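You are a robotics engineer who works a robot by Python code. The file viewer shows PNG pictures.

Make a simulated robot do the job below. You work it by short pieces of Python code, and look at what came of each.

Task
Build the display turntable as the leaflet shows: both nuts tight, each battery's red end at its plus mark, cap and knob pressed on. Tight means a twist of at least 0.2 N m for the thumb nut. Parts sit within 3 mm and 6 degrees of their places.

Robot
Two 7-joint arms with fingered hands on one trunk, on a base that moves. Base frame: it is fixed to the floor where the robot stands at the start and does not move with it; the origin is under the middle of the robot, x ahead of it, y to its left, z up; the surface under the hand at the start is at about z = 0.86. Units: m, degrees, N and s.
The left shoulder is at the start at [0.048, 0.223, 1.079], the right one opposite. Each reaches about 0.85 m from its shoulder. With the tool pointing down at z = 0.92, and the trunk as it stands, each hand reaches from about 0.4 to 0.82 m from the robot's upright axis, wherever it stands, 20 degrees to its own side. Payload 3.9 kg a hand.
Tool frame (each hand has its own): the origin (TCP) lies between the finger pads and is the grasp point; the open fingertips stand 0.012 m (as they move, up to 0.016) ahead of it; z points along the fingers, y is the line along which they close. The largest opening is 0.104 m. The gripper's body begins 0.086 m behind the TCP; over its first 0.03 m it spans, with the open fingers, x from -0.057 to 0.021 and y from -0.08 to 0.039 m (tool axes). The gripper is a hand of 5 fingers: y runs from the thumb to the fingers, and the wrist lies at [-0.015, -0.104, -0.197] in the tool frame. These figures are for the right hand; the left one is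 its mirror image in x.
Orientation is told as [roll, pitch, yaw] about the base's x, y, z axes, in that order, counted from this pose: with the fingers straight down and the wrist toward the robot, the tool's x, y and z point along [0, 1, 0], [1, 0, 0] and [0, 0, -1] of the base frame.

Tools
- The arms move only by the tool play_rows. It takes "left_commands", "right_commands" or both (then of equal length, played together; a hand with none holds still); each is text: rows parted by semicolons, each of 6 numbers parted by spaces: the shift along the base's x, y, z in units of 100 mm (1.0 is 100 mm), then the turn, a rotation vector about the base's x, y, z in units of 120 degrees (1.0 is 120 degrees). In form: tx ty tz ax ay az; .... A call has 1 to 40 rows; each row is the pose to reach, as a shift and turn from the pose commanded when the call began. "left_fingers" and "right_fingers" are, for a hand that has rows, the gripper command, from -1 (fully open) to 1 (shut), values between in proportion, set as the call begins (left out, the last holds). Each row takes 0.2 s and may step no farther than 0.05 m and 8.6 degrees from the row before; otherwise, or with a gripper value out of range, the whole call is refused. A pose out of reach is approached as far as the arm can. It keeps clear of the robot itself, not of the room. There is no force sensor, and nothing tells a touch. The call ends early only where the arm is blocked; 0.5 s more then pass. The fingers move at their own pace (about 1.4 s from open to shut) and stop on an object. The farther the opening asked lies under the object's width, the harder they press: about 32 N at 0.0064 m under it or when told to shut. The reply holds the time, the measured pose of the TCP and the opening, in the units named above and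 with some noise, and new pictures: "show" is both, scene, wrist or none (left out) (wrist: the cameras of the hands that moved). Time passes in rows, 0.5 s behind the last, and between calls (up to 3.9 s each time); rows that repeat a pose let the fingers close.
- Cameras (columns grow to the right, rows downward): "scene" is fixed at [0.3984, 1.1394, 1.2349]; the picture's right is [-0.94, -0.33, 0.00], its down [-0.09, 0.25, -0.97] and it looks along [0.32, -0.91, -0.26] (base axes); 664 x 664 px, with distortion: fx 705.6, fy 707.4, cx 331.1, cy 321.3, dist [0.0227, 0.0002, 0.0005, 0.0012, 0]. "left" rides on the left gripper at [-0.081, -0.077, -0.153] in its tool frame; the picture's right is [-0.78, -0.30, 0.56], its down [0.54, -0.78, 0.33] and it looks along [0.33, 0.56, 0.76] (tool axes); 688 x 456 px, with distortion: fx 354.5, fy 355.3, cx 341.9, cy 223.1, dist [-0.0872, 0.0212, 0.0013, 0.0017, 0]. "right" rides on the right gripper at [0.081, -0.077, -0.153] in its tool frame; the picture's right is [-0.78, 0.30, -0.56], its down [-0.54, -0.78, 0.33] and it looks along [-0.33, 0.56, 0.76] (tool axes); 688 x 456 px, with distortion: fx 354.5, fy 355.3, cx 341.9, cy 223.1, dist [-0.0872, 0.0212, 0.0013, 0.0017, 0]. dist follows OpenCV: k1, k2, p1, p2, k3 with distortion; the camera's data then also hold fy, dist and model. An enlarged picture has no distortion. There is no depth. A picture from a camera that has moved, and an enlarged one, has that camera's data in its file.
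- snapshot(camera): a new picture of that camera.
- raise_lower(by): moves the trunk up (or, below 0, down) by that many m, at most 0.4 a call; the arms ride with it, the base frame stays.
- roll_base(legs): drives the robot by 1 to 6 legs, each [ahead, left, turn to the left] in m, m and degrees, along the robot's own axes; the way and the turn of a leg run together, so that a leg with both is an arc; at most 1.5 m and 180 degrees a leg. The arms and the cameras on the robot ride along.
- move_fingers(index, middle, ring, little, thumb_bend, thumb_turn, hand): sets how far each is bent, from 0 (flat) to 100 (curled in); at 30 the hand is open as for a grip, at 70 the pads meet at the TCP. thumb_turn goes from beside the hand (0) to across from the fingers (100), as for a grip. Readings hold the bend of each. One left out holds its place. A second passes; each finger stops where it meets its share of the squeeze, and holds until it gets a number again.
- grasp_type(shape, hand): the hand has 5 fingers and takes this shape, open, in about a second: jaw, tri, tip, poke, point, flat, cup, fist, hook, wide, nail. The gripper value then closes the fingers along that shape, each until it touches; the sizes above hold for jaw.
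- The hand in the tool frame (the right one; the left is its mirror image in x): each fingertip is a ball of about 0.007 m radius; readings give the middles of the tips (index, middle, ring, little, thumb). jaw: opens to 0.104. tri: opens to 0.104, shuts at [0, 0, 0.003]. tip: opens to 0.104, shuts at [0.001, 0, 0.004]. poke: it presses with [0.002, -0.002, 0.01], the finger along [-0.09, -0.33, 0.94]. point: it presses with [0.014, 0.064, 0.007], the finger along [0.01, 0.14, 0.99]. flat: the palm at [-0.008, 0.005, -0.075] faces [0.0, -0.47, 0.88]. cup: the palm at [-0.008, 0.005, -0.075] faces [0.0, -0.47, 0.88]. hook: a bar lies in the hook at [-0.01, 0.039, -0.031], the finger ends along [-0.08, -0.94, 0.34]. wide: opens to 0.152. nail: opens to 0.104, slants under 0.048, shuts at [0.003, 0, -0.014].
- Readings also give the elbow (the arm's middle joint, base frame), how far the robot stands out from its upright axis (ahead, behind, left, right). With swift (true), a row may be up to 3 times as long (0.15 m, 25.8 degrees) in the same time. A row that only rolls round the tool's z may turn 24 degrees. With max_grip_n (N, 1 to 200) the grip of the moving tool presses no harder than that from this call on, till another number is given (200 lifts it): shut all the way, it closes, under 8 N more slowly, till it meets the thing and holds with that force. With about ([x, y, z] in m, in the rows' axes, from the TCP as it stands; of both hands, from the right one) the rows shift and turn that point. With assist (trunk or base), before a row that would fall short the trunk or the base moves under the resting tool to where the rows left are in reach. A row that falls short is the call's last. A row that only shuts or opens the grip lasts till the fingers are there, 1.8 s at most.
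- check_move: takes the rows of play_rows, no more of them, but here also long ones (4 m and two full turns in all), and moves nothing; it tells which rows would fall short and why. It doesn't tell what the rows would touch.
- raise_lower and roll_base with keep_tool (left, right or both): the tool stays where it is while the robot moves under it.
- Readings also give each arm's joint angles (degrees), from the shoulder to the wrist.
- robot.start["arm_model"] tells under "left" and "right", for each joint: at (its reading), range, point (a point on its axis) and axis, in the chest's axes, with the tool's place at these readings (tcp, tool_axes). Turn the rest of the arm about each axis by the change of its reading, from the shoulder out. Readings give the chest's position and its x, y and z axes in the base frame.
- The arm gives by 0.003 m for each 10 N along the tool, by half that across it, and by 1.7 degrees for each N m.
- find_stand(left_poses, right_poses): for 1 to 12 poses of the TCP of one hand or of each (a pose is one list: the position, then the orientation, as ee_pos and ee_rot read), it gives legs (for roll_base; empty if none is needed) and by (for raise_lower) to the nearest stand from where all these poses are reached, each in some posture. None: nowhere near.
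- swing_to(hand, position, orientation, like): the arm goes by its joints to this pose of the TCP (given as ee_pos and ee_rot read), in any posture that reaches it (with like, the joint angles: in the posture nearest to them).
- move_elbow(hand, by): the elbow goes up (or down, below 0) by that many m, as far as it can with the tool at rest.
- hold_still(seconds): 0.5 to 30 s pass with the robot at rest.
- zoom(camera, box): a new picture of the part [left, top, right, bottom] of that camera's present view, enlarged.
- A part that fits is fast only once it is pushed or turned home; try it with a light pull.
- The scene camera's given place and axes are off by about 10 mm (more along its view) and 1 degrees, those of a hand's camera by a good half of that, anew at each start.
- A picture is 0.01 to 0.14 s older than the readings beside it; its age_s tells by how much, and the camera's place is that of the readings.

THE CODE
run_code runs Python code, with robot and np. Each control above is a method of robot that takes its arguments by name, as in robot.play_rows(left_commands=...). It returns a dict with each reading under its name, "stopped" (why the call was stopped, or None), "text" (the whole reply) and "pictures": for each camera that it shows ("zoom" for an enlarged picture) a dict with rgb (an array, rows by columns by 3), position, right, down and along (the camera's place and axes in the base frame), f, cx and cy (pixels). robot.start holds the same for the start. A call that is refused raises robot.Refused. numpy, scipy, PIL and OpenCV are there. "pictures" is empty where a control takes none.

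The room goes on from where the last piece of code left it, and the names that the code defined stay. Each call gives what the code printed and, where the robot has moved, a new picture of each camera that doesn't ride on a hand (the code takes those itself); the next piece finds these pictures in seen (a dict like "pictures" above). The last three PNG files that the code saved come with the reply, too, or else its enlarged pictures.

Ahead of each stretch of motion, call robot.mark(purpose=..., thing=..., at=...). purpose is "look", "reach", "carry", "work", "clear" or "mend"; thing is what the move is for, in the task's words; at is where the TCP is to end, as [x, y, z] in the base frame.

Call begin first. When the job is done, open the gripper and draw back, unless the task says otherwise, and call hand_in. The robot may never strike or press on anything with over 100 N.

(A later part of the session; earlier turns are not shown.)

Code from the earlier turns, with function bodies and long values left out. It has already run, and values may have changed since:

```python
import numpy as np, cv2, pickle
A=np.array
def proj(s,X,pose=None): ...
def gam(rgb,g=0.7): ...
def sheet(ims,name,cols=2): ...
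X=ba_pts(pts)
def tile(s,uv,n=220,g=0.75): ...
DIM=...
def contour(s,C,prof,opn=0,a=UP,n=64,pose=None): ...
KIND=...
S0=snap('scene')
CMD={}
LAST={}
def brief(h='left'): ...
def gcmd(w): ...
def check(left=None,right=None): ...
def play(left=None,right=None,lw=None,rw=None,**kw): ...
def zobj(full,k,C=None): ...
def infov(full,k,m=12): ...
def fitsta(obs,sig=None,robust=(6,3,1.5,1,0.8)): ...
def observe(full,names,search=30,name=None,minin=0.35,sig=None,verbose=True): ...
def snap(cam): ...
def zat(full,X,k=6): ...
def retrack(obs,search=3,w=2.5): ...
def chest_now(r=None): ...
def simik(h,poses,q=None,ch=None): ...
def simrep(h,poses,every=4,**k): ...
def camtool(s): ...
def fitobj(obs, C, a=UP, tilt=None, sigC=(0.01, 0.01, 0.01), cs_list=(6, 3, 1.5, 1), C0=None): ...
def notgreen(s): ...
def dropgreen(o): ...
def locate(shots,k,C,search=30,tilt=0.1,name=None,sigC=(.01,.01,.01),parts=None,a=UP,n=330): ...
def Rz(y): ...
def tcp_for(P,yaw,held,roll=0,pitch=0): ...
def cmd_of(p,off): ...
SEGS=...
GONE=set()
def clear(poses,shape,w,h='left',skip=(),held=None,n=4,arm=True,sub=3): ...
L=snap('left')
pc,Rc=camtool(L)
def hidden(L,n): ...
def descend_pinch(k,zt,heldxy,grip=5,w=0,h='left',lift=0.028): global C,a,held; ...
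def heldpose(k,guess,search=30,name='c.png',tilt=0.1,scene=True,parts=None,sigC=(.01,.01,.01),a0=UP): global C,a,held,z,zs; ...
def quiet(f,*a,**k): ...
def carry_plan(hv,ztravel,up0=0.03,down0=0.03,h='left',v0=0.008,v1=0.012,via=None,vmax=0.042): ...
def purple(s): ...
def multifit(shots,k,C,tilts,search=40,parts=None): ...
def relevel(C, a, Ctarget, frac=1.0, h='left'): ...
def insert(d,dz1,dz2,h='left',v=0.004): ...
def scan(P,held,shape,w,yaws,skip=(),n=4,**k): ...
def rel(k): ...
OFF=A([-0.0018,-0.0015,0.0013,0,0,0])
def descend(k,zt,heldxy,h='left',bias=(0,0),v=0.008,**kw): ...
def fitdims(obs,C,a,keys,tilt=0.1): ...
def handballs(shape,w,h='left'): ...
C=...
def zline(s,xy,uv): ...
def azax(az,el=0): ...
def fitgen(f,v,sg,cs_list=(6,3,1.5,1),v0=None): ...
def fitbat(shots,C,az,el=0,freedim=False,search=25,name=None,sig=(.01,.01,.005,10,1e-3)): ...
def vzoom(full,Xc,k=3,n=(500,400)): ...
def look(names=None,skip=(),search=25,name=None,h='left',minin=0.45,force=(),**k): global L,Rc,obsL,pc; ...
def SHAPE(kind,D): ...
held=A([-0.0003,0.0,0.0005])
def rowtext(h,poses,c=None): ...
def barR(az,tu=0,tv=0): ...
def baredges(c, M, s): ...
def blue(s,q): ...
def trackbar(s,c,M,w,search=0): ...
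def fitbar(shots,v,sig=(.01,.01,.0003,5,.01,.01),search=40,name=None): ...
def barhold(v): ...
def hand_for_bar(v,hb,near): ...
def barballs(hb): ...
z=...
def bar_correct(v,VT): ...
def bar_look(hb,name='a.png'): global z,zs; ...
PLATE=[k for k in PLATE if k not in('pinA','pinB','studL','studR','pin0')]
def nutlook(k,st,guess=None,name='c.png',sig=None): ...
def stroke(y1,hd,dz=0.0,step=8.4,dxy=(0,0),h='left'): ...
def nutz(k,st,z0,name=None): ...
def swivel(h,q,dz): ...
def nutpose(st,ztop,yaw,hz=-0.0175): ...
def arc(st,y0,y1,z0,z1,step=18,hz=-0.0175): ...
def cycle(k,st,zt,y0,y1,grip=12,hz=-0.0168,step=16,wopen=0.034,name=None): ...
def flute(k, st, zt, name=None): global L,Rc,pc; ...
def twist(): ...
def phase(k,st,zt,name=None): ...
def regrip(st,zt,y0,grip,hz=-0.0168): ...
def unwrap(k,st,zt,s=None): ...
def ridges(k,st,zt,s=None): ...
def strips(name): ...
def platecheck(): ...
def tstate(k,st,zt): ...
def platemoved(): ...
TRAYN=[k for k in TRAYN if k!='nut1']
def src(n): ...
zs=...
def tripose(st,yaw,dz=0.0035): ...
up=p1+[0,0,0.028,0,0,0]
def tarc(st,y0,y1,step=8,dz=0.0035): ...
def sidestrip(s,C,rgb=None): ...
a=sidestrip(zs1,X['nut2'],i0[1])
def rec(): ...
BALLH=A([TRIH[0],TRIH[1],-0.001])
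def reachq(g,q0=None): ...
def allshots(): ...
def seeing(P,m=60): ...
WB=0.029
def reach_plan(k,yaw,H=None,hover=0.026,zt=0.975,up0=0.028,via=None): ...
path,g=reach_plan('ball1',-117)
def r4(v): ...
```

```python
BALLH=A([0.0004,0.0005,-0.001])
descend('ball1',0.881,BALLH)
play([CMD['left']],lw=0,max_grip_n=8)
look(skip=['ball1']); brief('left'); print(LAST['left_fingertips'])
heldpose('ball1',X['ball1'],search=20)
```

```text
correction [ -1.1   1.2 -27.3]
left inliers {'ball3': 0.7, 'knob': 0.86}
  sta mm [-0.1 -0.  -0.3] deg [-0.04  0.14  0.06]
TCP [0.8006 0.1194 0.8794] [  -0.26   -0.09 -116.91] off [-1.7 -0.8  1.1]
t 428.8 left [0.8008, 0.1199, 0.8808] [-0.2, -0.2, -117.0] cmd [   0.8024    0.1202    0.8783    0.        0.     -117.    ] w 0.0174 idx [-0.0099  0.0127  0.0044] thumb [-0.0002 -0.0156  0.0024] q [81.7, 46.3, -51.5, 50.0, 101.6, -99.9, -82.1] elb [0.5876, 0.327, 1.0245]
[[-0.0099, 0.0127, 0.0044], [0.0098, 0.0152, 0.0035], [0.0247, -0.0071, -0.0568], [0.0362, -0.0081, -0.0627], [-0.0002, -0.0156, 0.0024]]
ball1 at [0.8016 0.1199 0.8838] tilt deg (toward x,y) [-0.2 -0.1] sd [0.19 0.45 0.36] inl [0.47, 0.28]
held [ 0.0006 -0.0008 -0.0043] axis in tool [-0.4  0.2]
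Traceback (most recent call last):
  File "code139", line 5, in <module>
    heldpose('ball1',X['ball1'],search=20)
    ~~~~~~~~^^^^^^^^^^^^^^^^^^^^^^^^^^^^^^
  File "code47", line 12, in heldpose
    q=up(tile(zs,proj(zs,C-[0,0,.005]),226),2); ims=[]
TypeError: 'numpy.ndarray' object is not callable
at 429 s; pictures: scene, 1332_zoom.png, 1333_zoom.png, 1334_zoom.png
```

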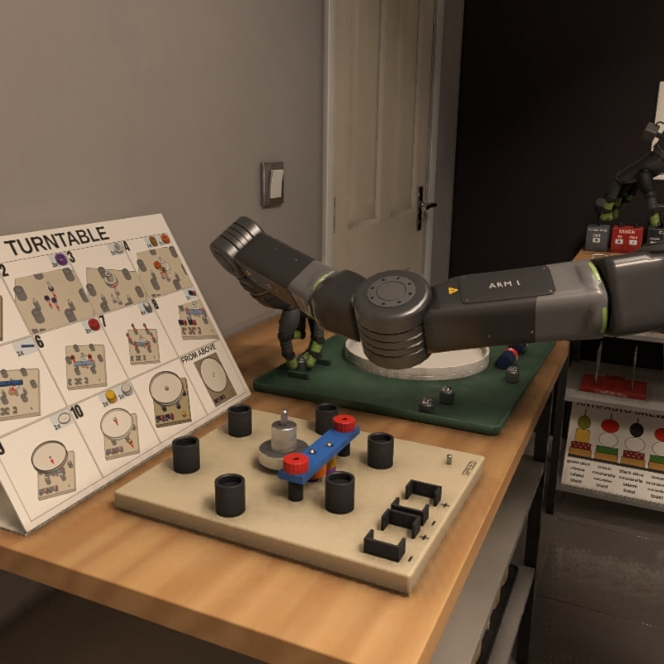

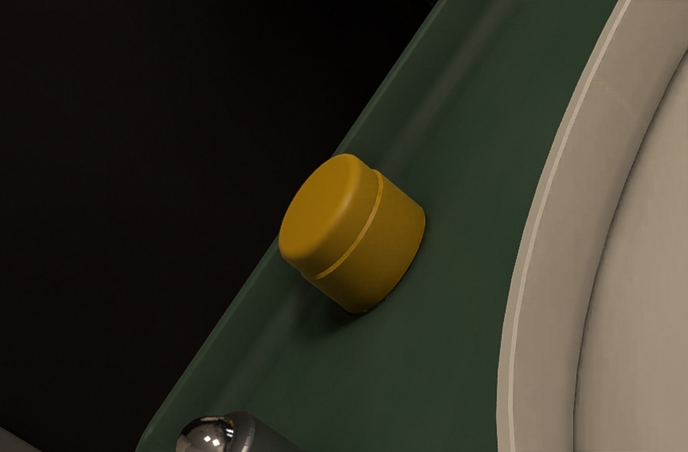

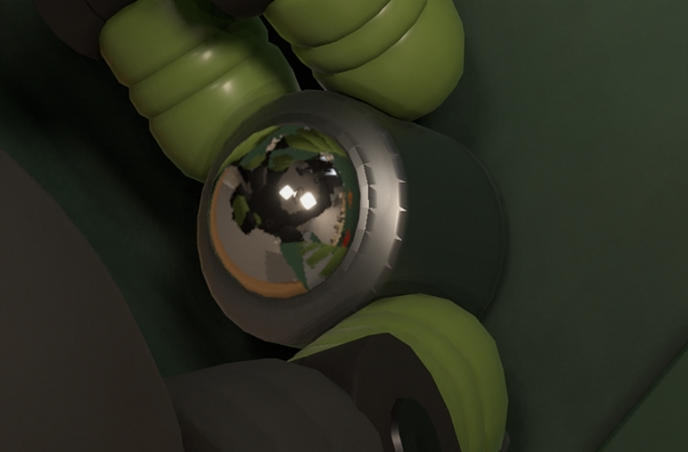

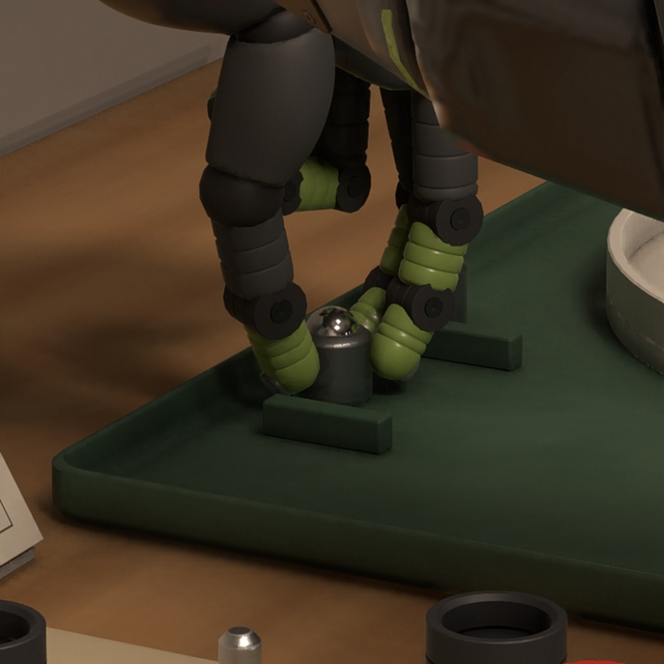

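```python
import glob,re,linecache
found=None
for fn,v in list(linecache.cache.items()):
    try: t=''.join(v[2])
    except Exception: continue
    m=re.search(r'^def up\(.*?(?=^\S)',t+'\nX',re.S|re.M)
    if m: found=m.group(0)
for f in glob.glob('lib*.py'):
    m=re.search(r'^def up\(.*?(?=^\S)',open(f).read()+'\nX',re.S|re.M)
    if m and not found: found=m.group(0)
print(found); exec(found)
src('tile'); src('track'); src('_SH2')
hb=A([0.0006,-0.0003,-0.003])
def sockpose(k,yaw,hb,gap=0.005): return tcp_for(X[k]+[0,0,0.0174+gap]-OFF[:3],yaw,hb)
hv=sockpose('so_fl',-25,hb)
path=carry_plan(hv,0.965,up0=0.026,down0=0.012,v0=0.012,v1=0.010)
HB=[(0,0,0.004,0.011)]
clear(path,'tri',0.018,skip=('ball1','so_fl'),held=HB); print(check(path),len(path))
```

```text
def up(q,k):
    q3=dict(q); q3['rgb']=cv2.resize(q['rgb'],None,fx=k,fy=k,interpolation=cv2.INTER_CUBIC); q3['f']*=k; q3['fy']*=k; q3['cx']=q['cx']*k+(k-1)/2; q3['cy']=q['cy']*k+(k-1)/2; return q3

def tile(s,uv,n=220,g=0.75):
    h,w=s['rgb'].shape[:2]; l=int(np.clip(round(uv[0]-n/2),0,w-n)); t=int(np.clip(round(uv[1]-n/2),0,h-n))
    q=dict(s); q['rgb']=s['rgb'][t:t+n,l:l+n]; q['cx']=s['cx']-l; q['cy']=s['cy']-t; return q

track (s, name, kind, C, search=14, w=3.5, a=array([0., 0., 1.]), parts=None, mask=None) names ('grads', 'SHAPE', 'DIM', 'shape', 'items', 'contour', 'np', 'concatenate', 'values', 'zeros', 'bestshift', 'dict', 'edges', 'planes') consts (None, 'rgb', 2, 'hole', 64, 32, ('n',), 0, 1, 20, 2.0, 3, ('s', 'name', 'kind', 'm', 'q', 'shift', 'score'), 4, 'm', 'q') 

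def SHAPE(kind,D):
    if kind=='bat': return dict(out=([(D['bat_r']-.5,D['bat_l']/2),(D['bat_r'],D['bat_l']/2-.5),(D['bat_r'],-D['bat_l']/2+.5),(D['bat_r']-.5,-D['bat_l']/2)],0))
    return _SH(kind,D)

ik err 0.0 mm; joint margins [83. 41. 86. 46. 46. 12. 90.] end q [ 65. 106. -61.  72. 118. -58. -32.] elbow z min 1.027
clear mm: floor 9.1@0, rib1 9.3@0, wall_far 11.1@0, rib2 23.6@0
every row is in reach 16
at 429 s; pictures: scene
```

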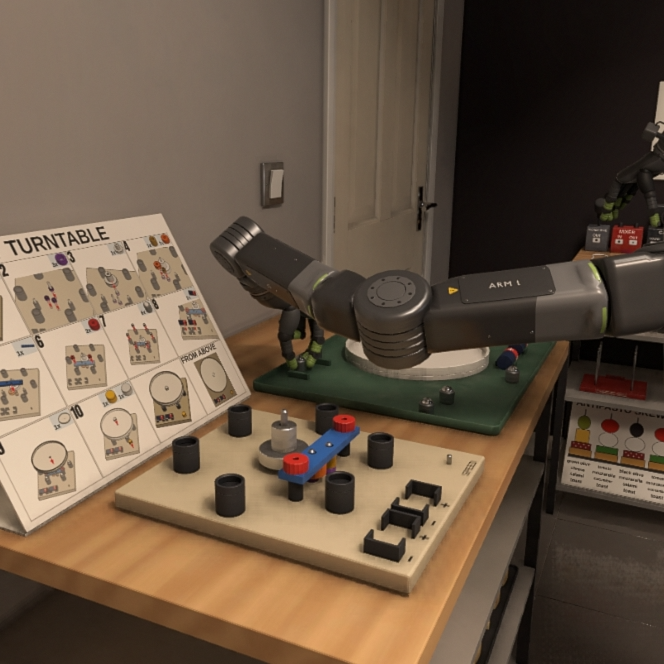

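```python
robot.mark(purpose='carry',thing='ball roller',at=r4(hv-[0,0,0.009,0,0,0]))
play(path); GONE.add('ball1')
look(names=PLATE+['pin0'],force=[]); brief('left')
heldpose('ball1',pc+Rc@hb,search=20)
print('bottom vs socket mm',np.round((C-a*0.0174-X['so_fl'])*1000,1))
```

```text
left inliers {'pin0': 0.4, 'so_fl': 0.57, 'so_fr': 0.65}
  sta mm [0.6 1.5 1. ] deg [-0.35  0.03 -0.15]
TCP [0.7715 0.5242 0.9314] [ -0.28   0.1  -25.3 ] off [-2.5 -1.3  0.7]
t 433.3 left [0.7706, 0.5245, 0.9312] [0.1, 0.2, -25.1] cmd [  0.774    0.5256   0.9307   0.       0.     -25.    ] w 0.0156 idx [-0.0078  0.0125  0.0038] thumb [ 0.0016 -0.0159  0.0019] q [68.7, 106.7, -62.9, 73.3, 115.9, -58.8, -31.1] elb [0.3801, 0.5558, 1.1198]
ball1 at [0.7731 0.5262 0.9342] tilt deg (toward x,y) [ 0.4 -0.1] sd [0.22 0.11 0.16] inl [0.48, 0.39]
held [ 0.0025  0.0006 -0.0027] axis in tool [-0.2  0.3]
bottom vs socket mm [0.8 1.5 4.2]
at 433 s; pictures: scene, c.png
```

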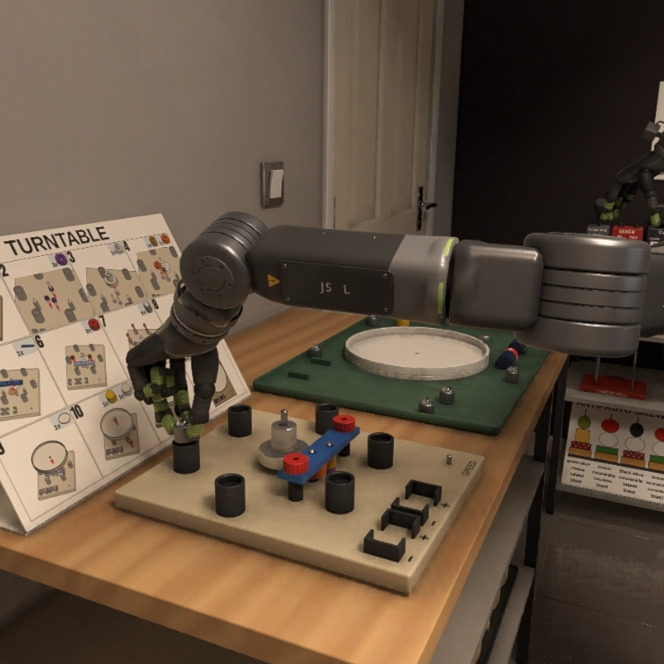

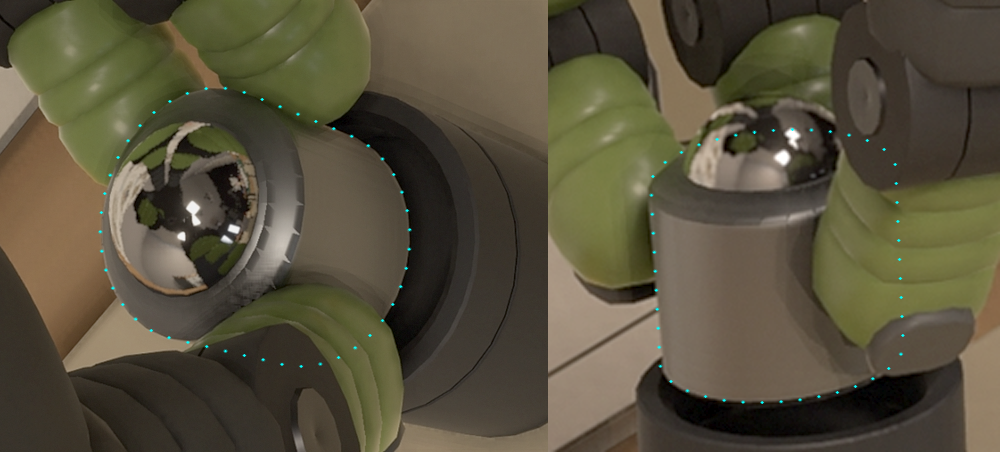

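```python
def sockerr(k): return (C-a*0.0174-X[k])
e=sockerr('so_fl'); insert(-e[:2],-0.0015,-e[2]-0.003)
look(names=PLATE+['pin0']); heldpose('ball1',pc+Rc@held,search=8); print('bottom vs socket mm',np.round(sockerr('so_fl')*1000,1))
```

```text
t 434.3 left [0.7699, 0.5237, 0.926] [0.0, 0.2, -25.1] cmd [  0.7732   0.5241   0.9235   0.       0.     -25.    ] w 0.0127 idx [-0.0084  0.009   0.0034] thumb [ 0.0005 -0.012   0.0021] q [68.8, 106.7, -64.0, 73.6, 116.3, -57.7, -31.3] elb [0.3801, 0.5558, 1.1198]
left inliers {'pin0': 0.4, 'so_fl': 0.4, 'so_fr': 0.65}
  sta mm [0.7 0.5 1.1] deg [-0.15  0.28 -0.07]
TCP [0.772  0.5228 0.925 ] [ -0.29   0.4  -25.21] off [-1.2 -1.3  1.5]
ball1 at [0.7721 0.5241 0.9292] tilt deg (toward x,y) [ 1.5 -1.3] sd [0.43 0.25 0.2 ] inl [0.27, 0.25]
held [ 0.0012 -0.0005 -0.0042] axis in tool [-0.9  1.5]
bottom vs socket mm [-0.6 -0.3 -0.8]
at 434 s; pictures: scene, c.png
```

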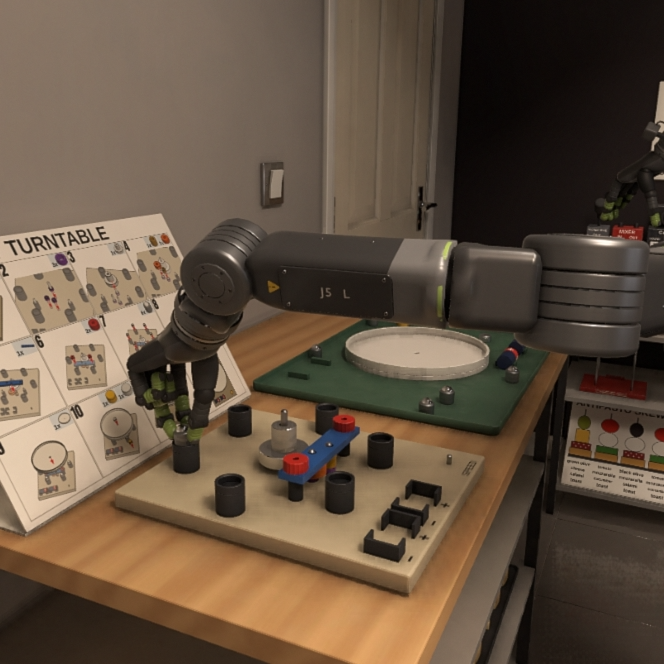

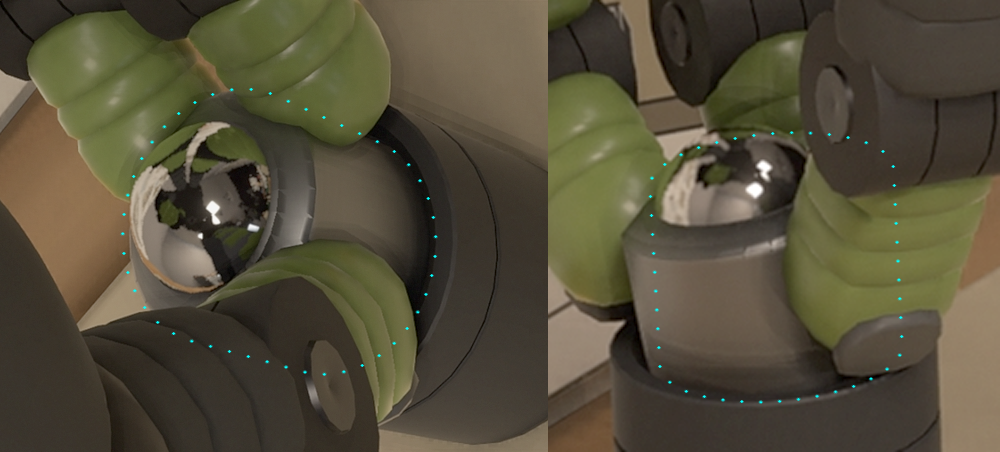

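```python
b=multifit([z,zs],'ball1',C,[(10,0),(10,5),(10,-5),(14,0),(6,0)],search=20)
C,a=b[1],b[2]; print(np.round(sockerr('so_fl')*1000,1)); print(LAST['left_fingertips'])
def drawfit(k,C,a,shots,name,extra=None):
    ims=[]
    for s in shots:
        if s['cam']=='scene': s=up(tile(s,proj(s,C-[0,0,.008]),300),2)
        I=gam(s['rgb']).copy()
        for pr,op in SHAPE(KIND[k],DIM).values():
            for p in contour(s,C,pr,op,a,n=48)[0]: cv2.circle(I,tuple(np.round(p*16).astype(int)),14,(0,255,255),-1,cv2.LINE_AA,4)
        ims.append(I)
    sheet(ims,name,len(ims))
drawfit('ball1',C,a,[z,zs],'a.png')
```

```text
best [0.36 0.28] [0.7717 0.5238 0.9291] [9.1 0.3]
[-3.3 -1.  -0.7]
[[-0.0084, 0.009, 0.0034], [0.009, 0.0129, 0.0048], [0.0254, -0.0044, -0.0669], [0.0362, -0.0052, -0.071], [0.0005, -0.012, 0.0021]]
at 434 s; pictures: a.png
```

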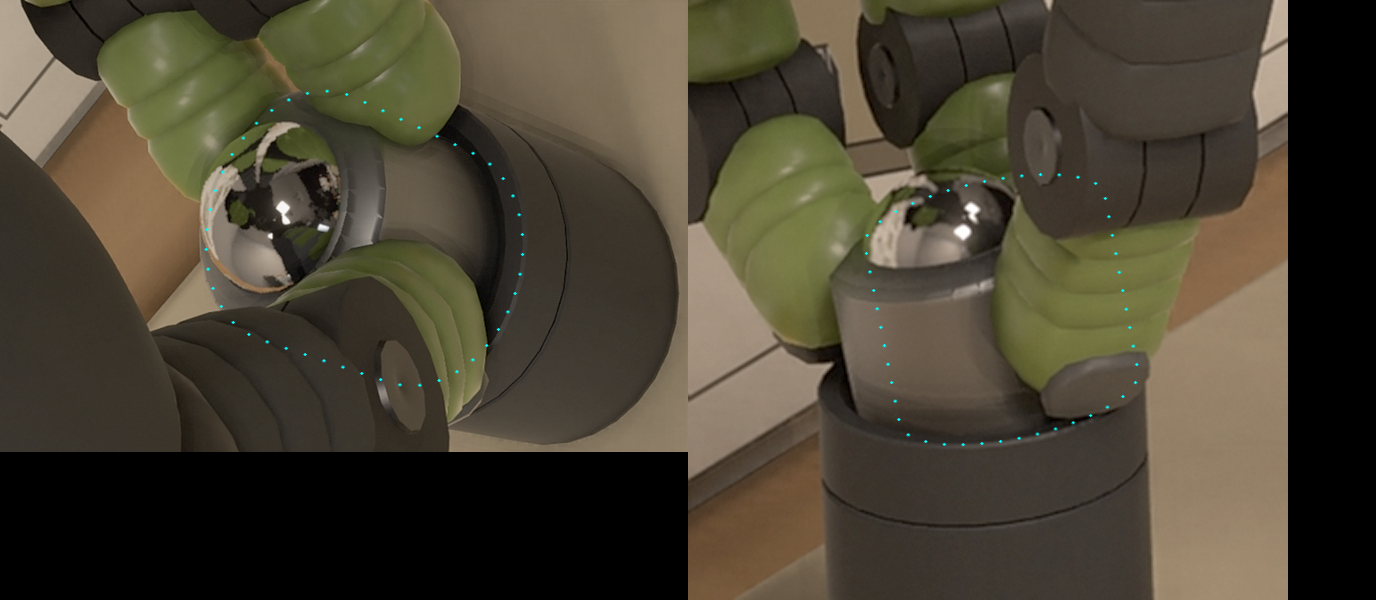

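```python
robot.mark(purpose='clear',thing='ball roller',at=r4(CMD['left']))
play([CMD['left']],lw=WB,max_grip_n=200)
look(names=PLATE+['pin0'],skip=['so_fl']); heldpose('ball1',X['so_fl']+[0,0,0.0105],search=20); print('bottom vs socket mm',np.round(sockerr('so_fl')*1000,1))
```

```text
left inliers {'pin0': 0.48, 'so_fr': 0.74}
  sta mm [0.2 0.2 0.6] deg [-0.05  0.01 -0.22]
TCP [0.7727 0.5224 0.9252] [ -0.07   0.17 -25.37] off [-0.5 -1.7  1.6]
ball1 at [0.7747 0.5253 0.9214] tilt deg (toward x,y) [0.2 2.1] sd [0.27 0.15 0.15] inl [0.48, 0.34]
held [0.0036 0.0006 0.0038] axis in tool [ 1.9 -0.9]
bottom vs socket mm [ 2.4 -0.  -8.6]
at 436 s; pictures: scene, c.png
```

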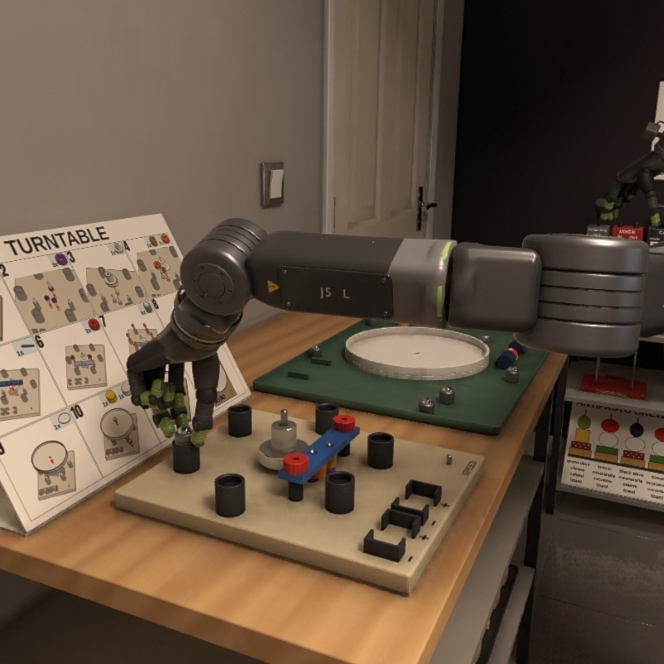

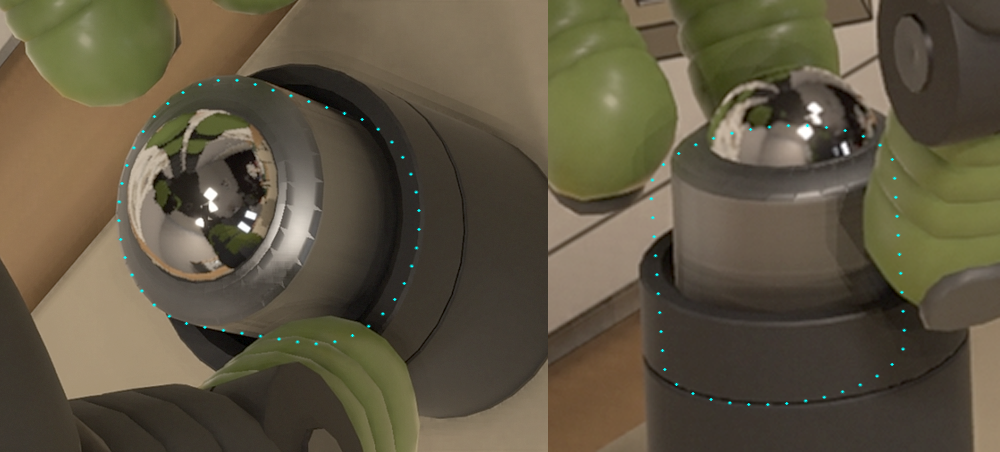

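```python
def placed(k,so):
    X[k]=X[so]+[0,0,0.0105]; GONE.discard(k)
    if k in TRAYN: TRAYN.remove(k)
placed('ball1','so_fl')
path,g=reach_plan('ball2',-110,up0=0.024)
clear(path,'tri',0.030,skip=()); print(check(path),len(path))
robot.mark(purpose='reach',thing='ball roller',at=r4(g))
play(path,lw=WB)
look(force=['ball2'],name='b.png'); rel('ball2'); brief('left')
zb=zat(S0,X['ball1'],6)
sheet([gam(zat(L,X['ball2'],2.5)['rgb'],0.6),gam(up(tile(zb,proj(zb,X['ball1']),226),2)['rgb'])],'a.png',2)
```

```text
ik err 0.0 mm; joint margins [ 81.  41.  85.  47.  48.  16. 102.] end q [ 85.  39. -50.  49.  96. -96. -70.] elbow z min 1.028
clear mm: ball1 1.1@0, ball2 9.4@16, so_fl 11.2@0, wall_far 19.4@16
every row is in reach 17
left inliers {'ball2': 0.91, 'ball3': 0.77, 'knob': 0.98}
  sta mm [ 0.2 -0.4  0.5] deg [ 0.07 -0.17  0.04]
TCP [0.8013 0.0475 0.9077] [   0.19   -0.04 -109.74] off [-1.4 -0.6  2. ]
ball2 in tool mm [ 0.3  1.4 25.7]
t 440.5 left [0.8006, 0.0467, 0.9083] [-0.1, -0.3, -109.8] cmd [   0.8028    0.0481    0.9057    0.        0.     -110.    ] w 0.0287 idx [-0.009   0.021   0.0034] thumb [-0.0006 -0.0222  0.0032] q [83.8, 39.8, -49.1, 51.4, 97.0, -95.3, -69.1] elb [0.5968, 0.291, 1.0265]
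at 441 s; pictures: scene, b.png, a.png
```

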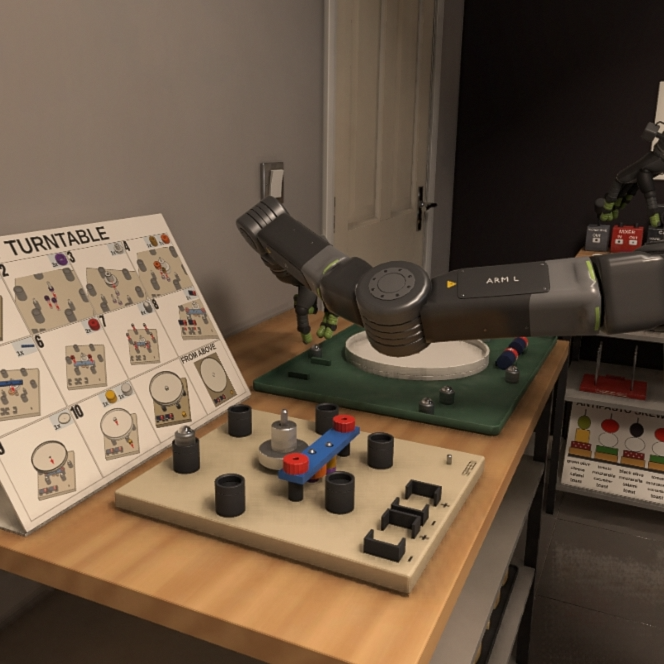

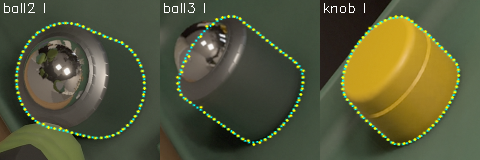

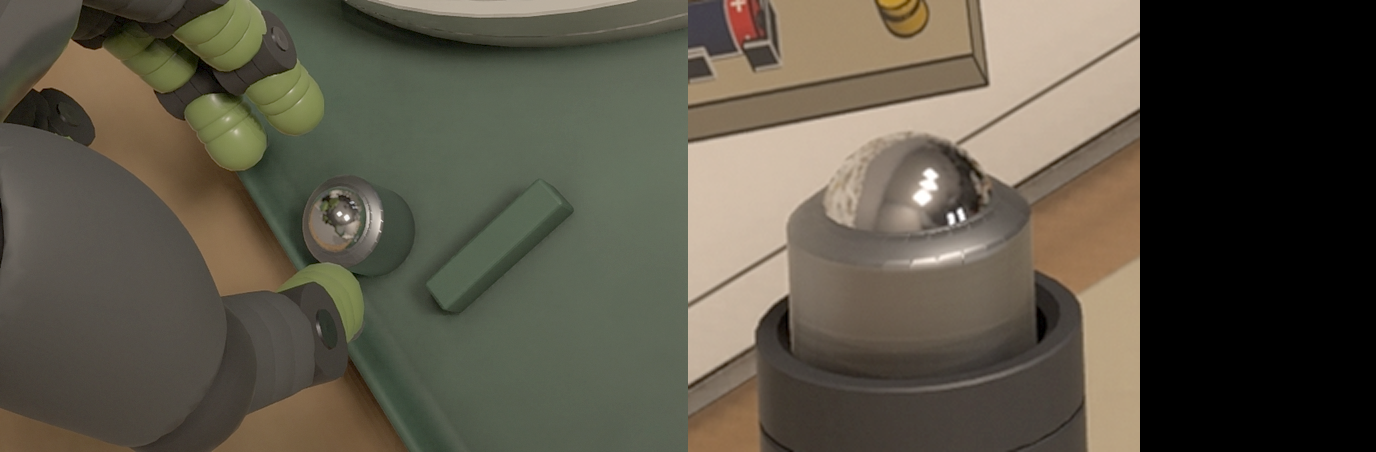

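```python
descend('ball2',0.881,BALLH)
play([CMD['left']],lw=0,max_grip_n=6)
look(skip=['ball2']); brief('left'); print(LAST['left_fingertips'])
heldpose('ball2',X['ball2'],search=20,scene=False,sigC=(.01,.01,.0005))
```

```text
correction [ -0.4  -0.9 -26.7]
left inliers {'ball3': 0.75, 'knob': 1.0}
  sta mm [ 0.5 -0.3 -0.1] deg [ 0.04 -0.15  0.01]
TCP [0.8016 0.046  0.8807] [   0.19   -0.15 -109.84] off [-0.8 -1.2  1.7]
t 443.1 left [0.7994, 0.0469, 0.8807] [0.0, -0.3, -109.8] cmd [   0.8024    0.0472    0.879     0.        0.     -110.    ] w 0.0165 idx [-0.0092  0.0121  0.0046] thumb [ 0.0002 -0.0164  0.0023] q [81.8, 40.3, -51.2, 51.7, 98.3, -92.4, -70.6] elb [0.5953, 0.2925, 1.017]
[[-0.0092, 0.0121, 0.0046], [0.0093, 0.0141, 0.0034], [0.0246, -0.0066, -0.0575], [0.036, -0.0079, -0.0638], [0.0002, -0.0164, 0.0023]]
ball2 at [0.802  0.0466 0.882 ] tilt deg (toward x,y) [-1.2  1.8] sd [0.26 0.5  0.46] inl [0.53]
held [ 0.0002 -0.0007 -0.0013] axis in tool [-1.6 -1.1]
at 443 s; pictures: scene, c.png
```

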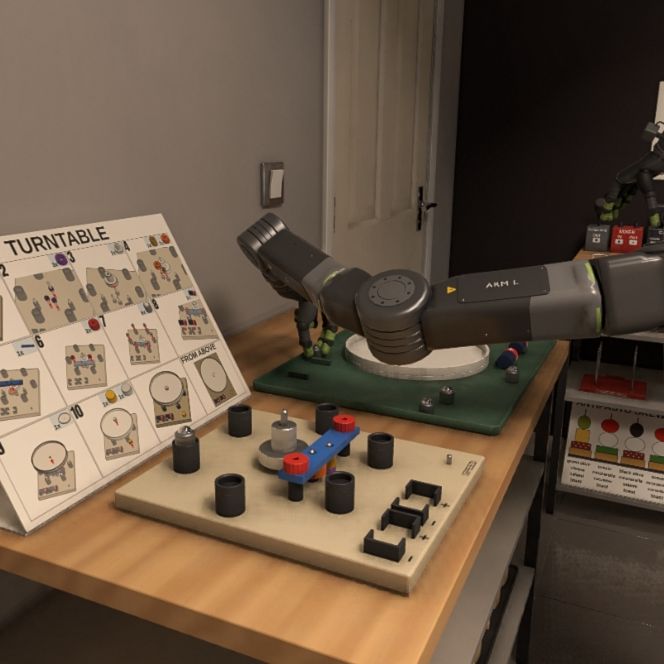

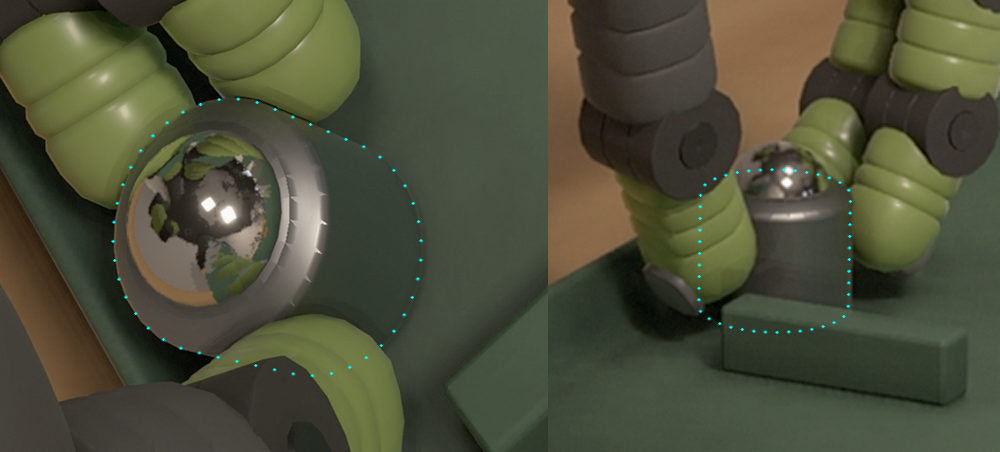

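```python
def carry_ball(k,so,yaw,via=None,zt=0.962,dry=False):
    global hv
    hb=A([0.0015,0.0,held[2]]); hv=sockpose(so,yaw,hb,gap=0.0045)
    path=carry_plan(hv,zt,up0=0.026,down0=0.012,v0=0.012,v1=0.010,via=via)
    m=clear(path[1:],'tri',0.018,skip=(k,so),held=HB); t=check(path); print(t,len(path))
    if dry or m<0.003 or 'every row is in reach' not in t: print('NOT PLAYED'); return
    robot.mark(purpose='carry',thing='ball roller',at=r4(hv-[0,0,0.007,0,0,0]))
    play(path); GONE.add(k)
    look(names=PLATE+['pin0']); brief('left')
    heldpose(k,pc+Rc@hb,search=20); print('bottom vs socket mm',np.round(sockerr(so)*1000,1))
carry_ball('ball2','so_fr',-20)
```

```text
ik err 0.0 mm; joint margins [ 84.  39.  90.  48.  62.  20. 102.] end q [ 63. 108. -57.  95. 100. -51.   0.] elbow z min 1.029
clear mm: wall_far 16.5@0, rib2 19.6@0, floor 23.3@0, rim 34.0@0
every row is in reach 16
left inliers {'so_r': 0.93, 'so_fr': 0.58, 'so_fl': 0.7}
  sta mm [ 0.2 -0.1  0.1] deg [ 0.06  0.04 -0.06]
TCP [0.7608 0.4164 0.9325] [ -0.05  -0.08 -19.99] off [-1.1 -1.   0.6]
t 447.4 left [0.7605, 0.4171, 0.9331] [0.0, -0.1, -20.0] cmd [  0.762    0.4174   0.9319   0.       0.     -20.    ] w 0.0146 idx [-0.0092  0.0121  0.0046] thumb [ 0.     -0.0167  0.0031] q [62.9, 108.5, -56.9, 95.8, 100.0, -51.5, 0.7] elb [0.3763, 0.5561, 1.1343]
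ball2 at [0.7611 0.4168 0.9342] tilt deg (toward x,y) [-0.2 -0.5] sd [0.21 0.12 0.18] inl [0.48, 0.34]
held [ 0.0005  0.0001 -0.0017] axis in tool [-0.6  0.1]
bottom vs socket mm [ 0.5 -0.3  4.2]
at 447 s; pictures: scene, c.png
```

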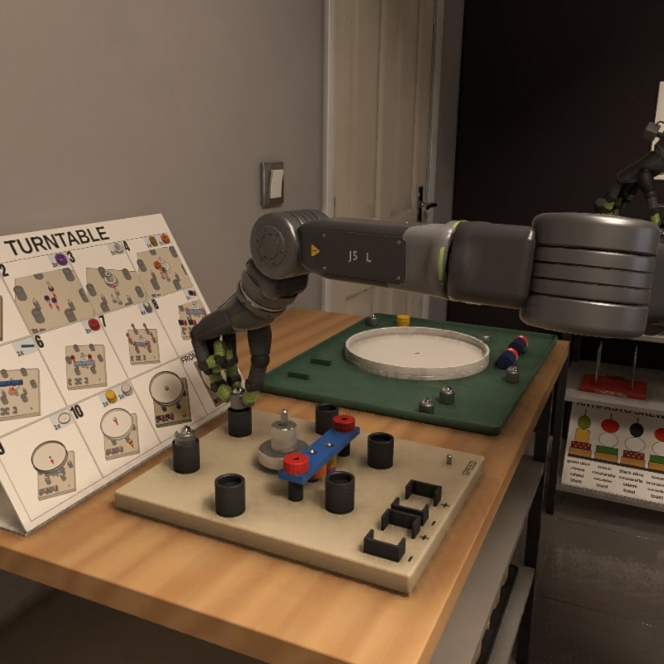

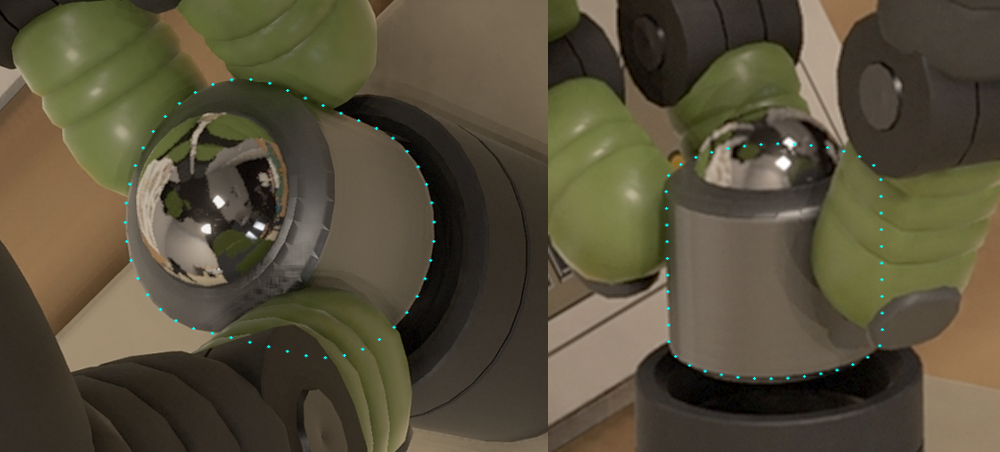

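```python
def put_in(k,so,depth=0.0027):
    e=sockerr(so); insert(-e[:2],-0.0015,-e[2]-depth); print(LAST['left_fingertips'])
    Lq=snap('left'); zq=zat(S0,X[so],6)
    sheet([gam(zat(Lq,X[so]+[0,0,.008],5)['rgb']),gam(up(tile(zq,proj(zq,X[so]+[0,0,.004]),226),2)['rgb'])],'a.png')
put_in('ball2','so_fr')
```

```text
t 448.5 left [0.7601, 0.4172, 0.9271] [0.0, -0.1, -20.0] cmd [  0.7615   0.4177   0.9251   0.       0.     -20.    ] w 0.0136 idx [-0.0073  0.01    0.0049] thumb [ 0.0006 -0.013   0.002 ] q [62.7, 108.6, -58.0, 96.1, 100.0, -50.2, 0.7] elb [0.3775, 0.5523, 1.1341]
[[-0.0073, 0.01, 0.0049], [0.0089, 0.0138, 0.004], [0.0264, -0.0057, -0.0651], [0.0356, -0.006, -0.0704], [0.0006, -0.013, 0.002]]
at 449 s; pictures: scene, a.png
```

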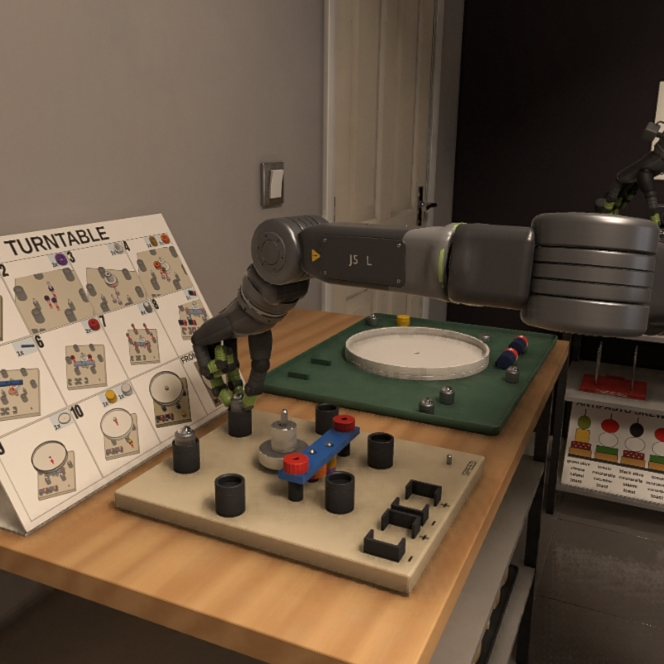

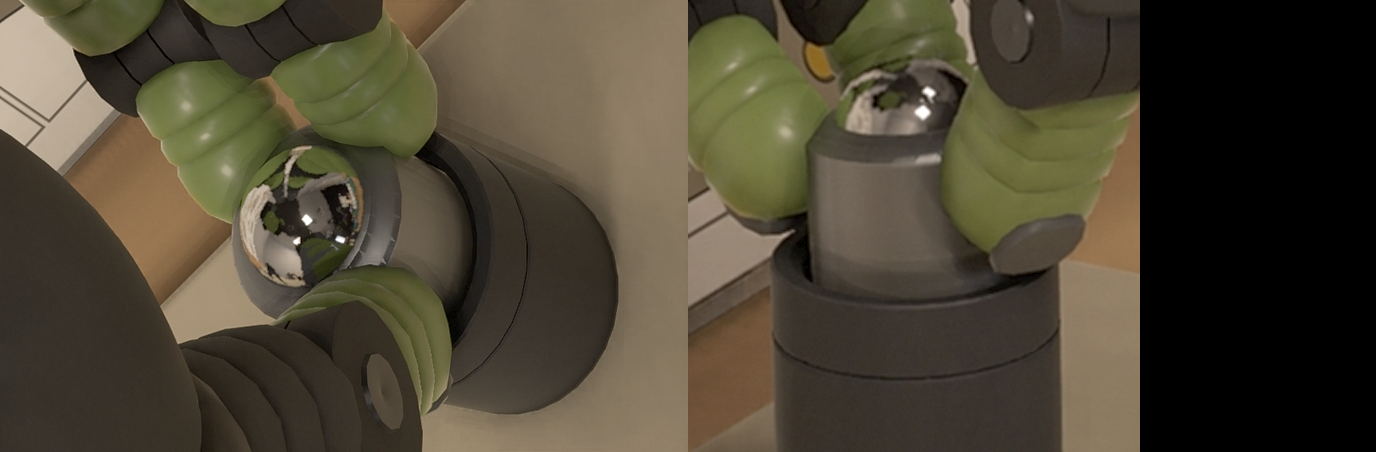

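```python
def let_go(k,so):
    robot.mark(purpose='clear',thing='ball roller',at=r4(CMD['left']))
    play([CMD['left']],lw=WB,max_grip_n=200); placed(k,so)
    Lq=snap('left'); zq=zat(S0,X[so],6)
    sheet([gam(zat(Lq,X[so]+[0,0,.008],5)['rgb']),gam(up(tile(zq,proj(zq,X[so]+[0,0,.004]),226),2)['rgb'])],'c.png')
let_go('ball2','so_fr')
for yw in (-92,-97,-102):
    path,g=reach_plan('ball3',yw,up0=0.024); full=np.r_[path,[g]]
    clear(full,'tri',0.029,skip=('ball3',)); print(yw,check(full),len(path))
```

```text
ik err 0.0 mm; joint margins [ 74.  26.  91.  17.  64.  30. 120.] end q [ 91.   4. -50.  21.  79. -73. -52.] elbow z min 1.019
clear mm: wall_far -1.2@20, ball2 1.6@0, floor 3.1@20, so_fr 13.0@0
-92 every row is in reach 20
ik err 19.5 mm; joint margins [ 67.  19.  91.   0.  64.  30. 105.] end q [ 95.  -1. -49.   8.  82. -75. -64.] elbow z min 1.019
clear mm: wall_far 0.5@20, ball2 1.6@0, floor 3.1@20, so_fr 13.0@0
-97 every row is in reach 20
ik err 18.3 mm; joint margins [ 69.  26.  91.  11.  64.  29. 110.] end q [ 92.   4. -50.  19.  83. -78. -62.] elbow z min 1.020
clear mm: ball2 1.6@0, wall_far 2.3@20, floor 3.1@20, so_fr 13.0@0
-102 left hand would fall short: row 18, 19, 20, 21 (row 18: the arm is stretched; short by 0.014 m and 1.0 degrees; the last pose is in reach with the trunk moved by -0.05 m; with assist the robot looks for a place from which the rows are in reach) 20
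at 450 s; pictures: scene, c.png
```

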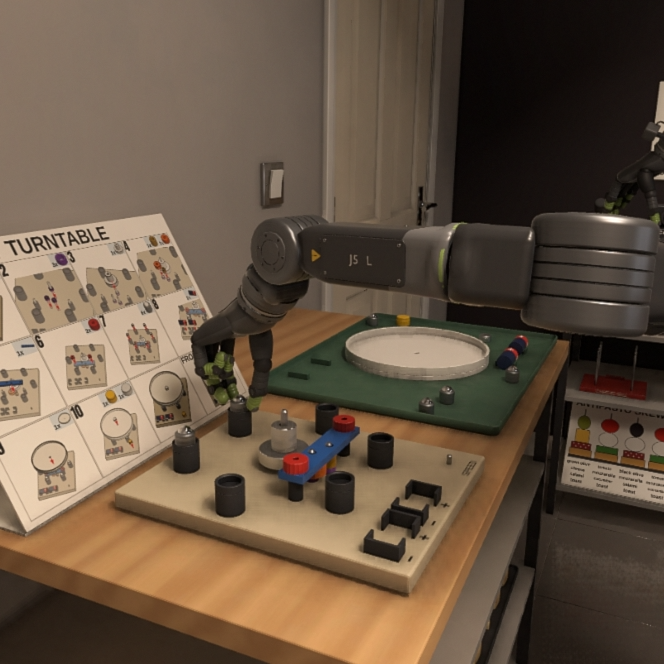

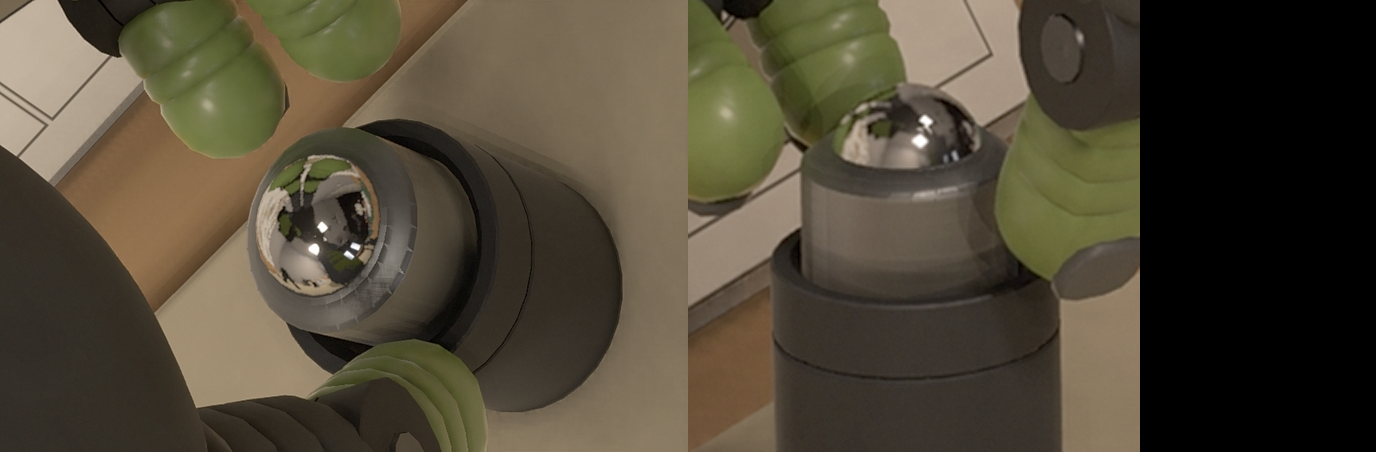

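```python
def go_ball(k,yaw,via=None,up0=0.024,zt=0.975,dry=False,shape='tri'):
    global g,path
    path,g=reach_plan(k,yaw,up0=up0,via=via,zt=zt); m=clear(path[1:],shape,0.030,skip=()); t=check(np.r_[path,[g]]); print(t,len(path))
    if dry or m<0.002 or 'every row is in reach' not in t: print('NOT PLAYED'); return
    robot.mark(purpose='reach',thing='ball roller',at=r4(g))
    play(path,lw=WB)
    look(force=[k],name='b.png'); rel(k); brief('left')
    sheet([gam(zat(L,X[k],2.5)['rgb'],0.6)],'a.png',1)
go_ball('ball3',-93)
```

```text
ik err 0.0 mm; joint margins [ 73.  25.  95.  14.  65.  30. 118.] end q [ 95.   3. -49.  17.  80. -76. -54.] elbow z min 1.019
clear mm: ball3 9.5@18, ball2 14.5@0, wall_far 20.4@18, floor 29.1@18
every row is in reach 20
left inliers {'ball3': 0.73, 'knob': 1.0}
  sta mm [ 0.4 -0.9  0.4] deg [-0.1   0.02  0.18]
TCP [ 0.7723 -0.2064  0.9061] [  0.34  -0.05 -92.69] off [-0.8 -3.2  0.4]
ball3 in tool mm [-0.8 -1.1 24.1]
t 455.1 left [0.7714, -0.2043, 0.9066] [0.1, 0.0, -92.8] cmd [  0.7731  -0.2032   0.9057   0.       0.     -93.    ] w 0.0296 idx [-0.0078  0.0204  0.0046] thumb [-0.0003 -0.0235  0.0033] q [91.7, 6.0, -49.3, 26.7, 78.4, -76.1, -48.8] elb [0.5649, 0.0998, 1.0593]
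at 455 s; pictures: scene, b.png, a.png
```

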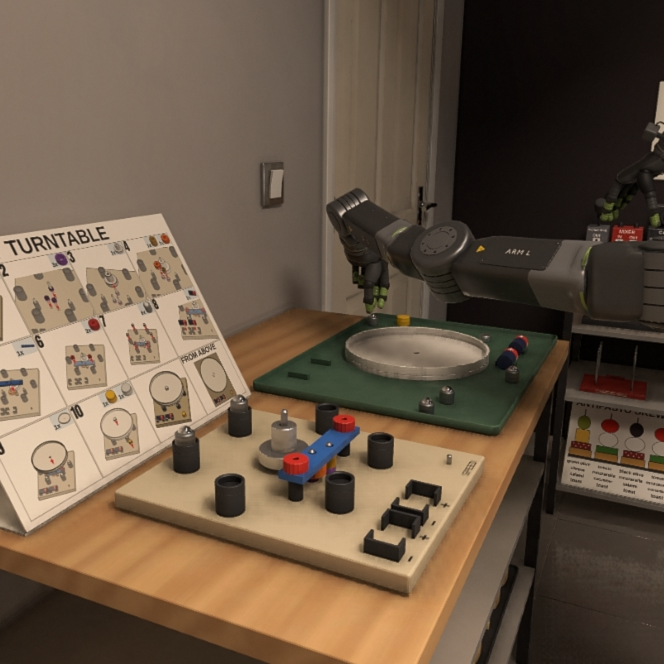

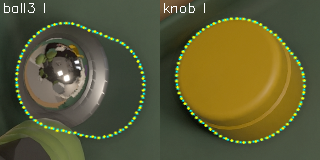

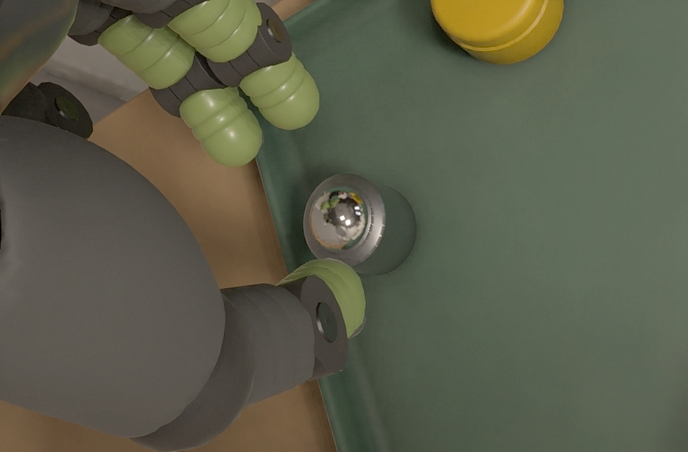

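```python
def grab(k,zt=0.8805,bias=(0,0)):
    descend(k,zt,BALLH,bias=bias)
    play([CMD['left']],lw=0,max_grip_n=6)
    look(skip=[k]); brief('left'); print(LAST['left_fingertips'])
    heldpose(k,X[k],search=20,scene=False,sigC=(.01,.01,.0005))
grab('ball3',0.880,bias=(-0.001,0))
```

```text
correction [ -2.    1.7 -26.1]
left inliers {'knob': 0.98}
  sta mm [ 0.4 -0.9 -1.2] deg [ 0.   -0.02  0.01]
TCP [ 0.7697 -0.2028  0.8814] [  0.24   0.08 -92.73] off [-1.4 -1.3  1.8]
t 457.6 left [0.7682, -0.2014, 0.8824] [0.1, 0.0, -92.7] cmd [  0.7711  -0.2015   0.8796   0.       0.     -93.    ] w 0.0173 idx [-0.0097  0.0121  0.0053] thumb [-0.0002 -0.0179  0.0034] q [88.2, 7.7, -49.3, 30.9, 77.7, -74.7, -47.8] elb [0.5699, 0.1077, 1.0388]
[[-0.0097, 0.0121, 0.0053], [0.0083, 0.0174, 0.0044], [0.0243, -0.0066, -0.0546], [0.0359, -0.0079, -0.0621], [-0.0002, -0.0179, 0.0034]]
ball3 at [ 0.7716 -0.203   0.882 ] tilt deg (toward x,y) [-0.9  0.8] sd [0.43 0.41 0.47] inl [0.52]
held [ 0.0019  0.0001 -0.0006] axis in tool [-0.7 -0.8]
at 458 s; pictures: scene, c.png
```

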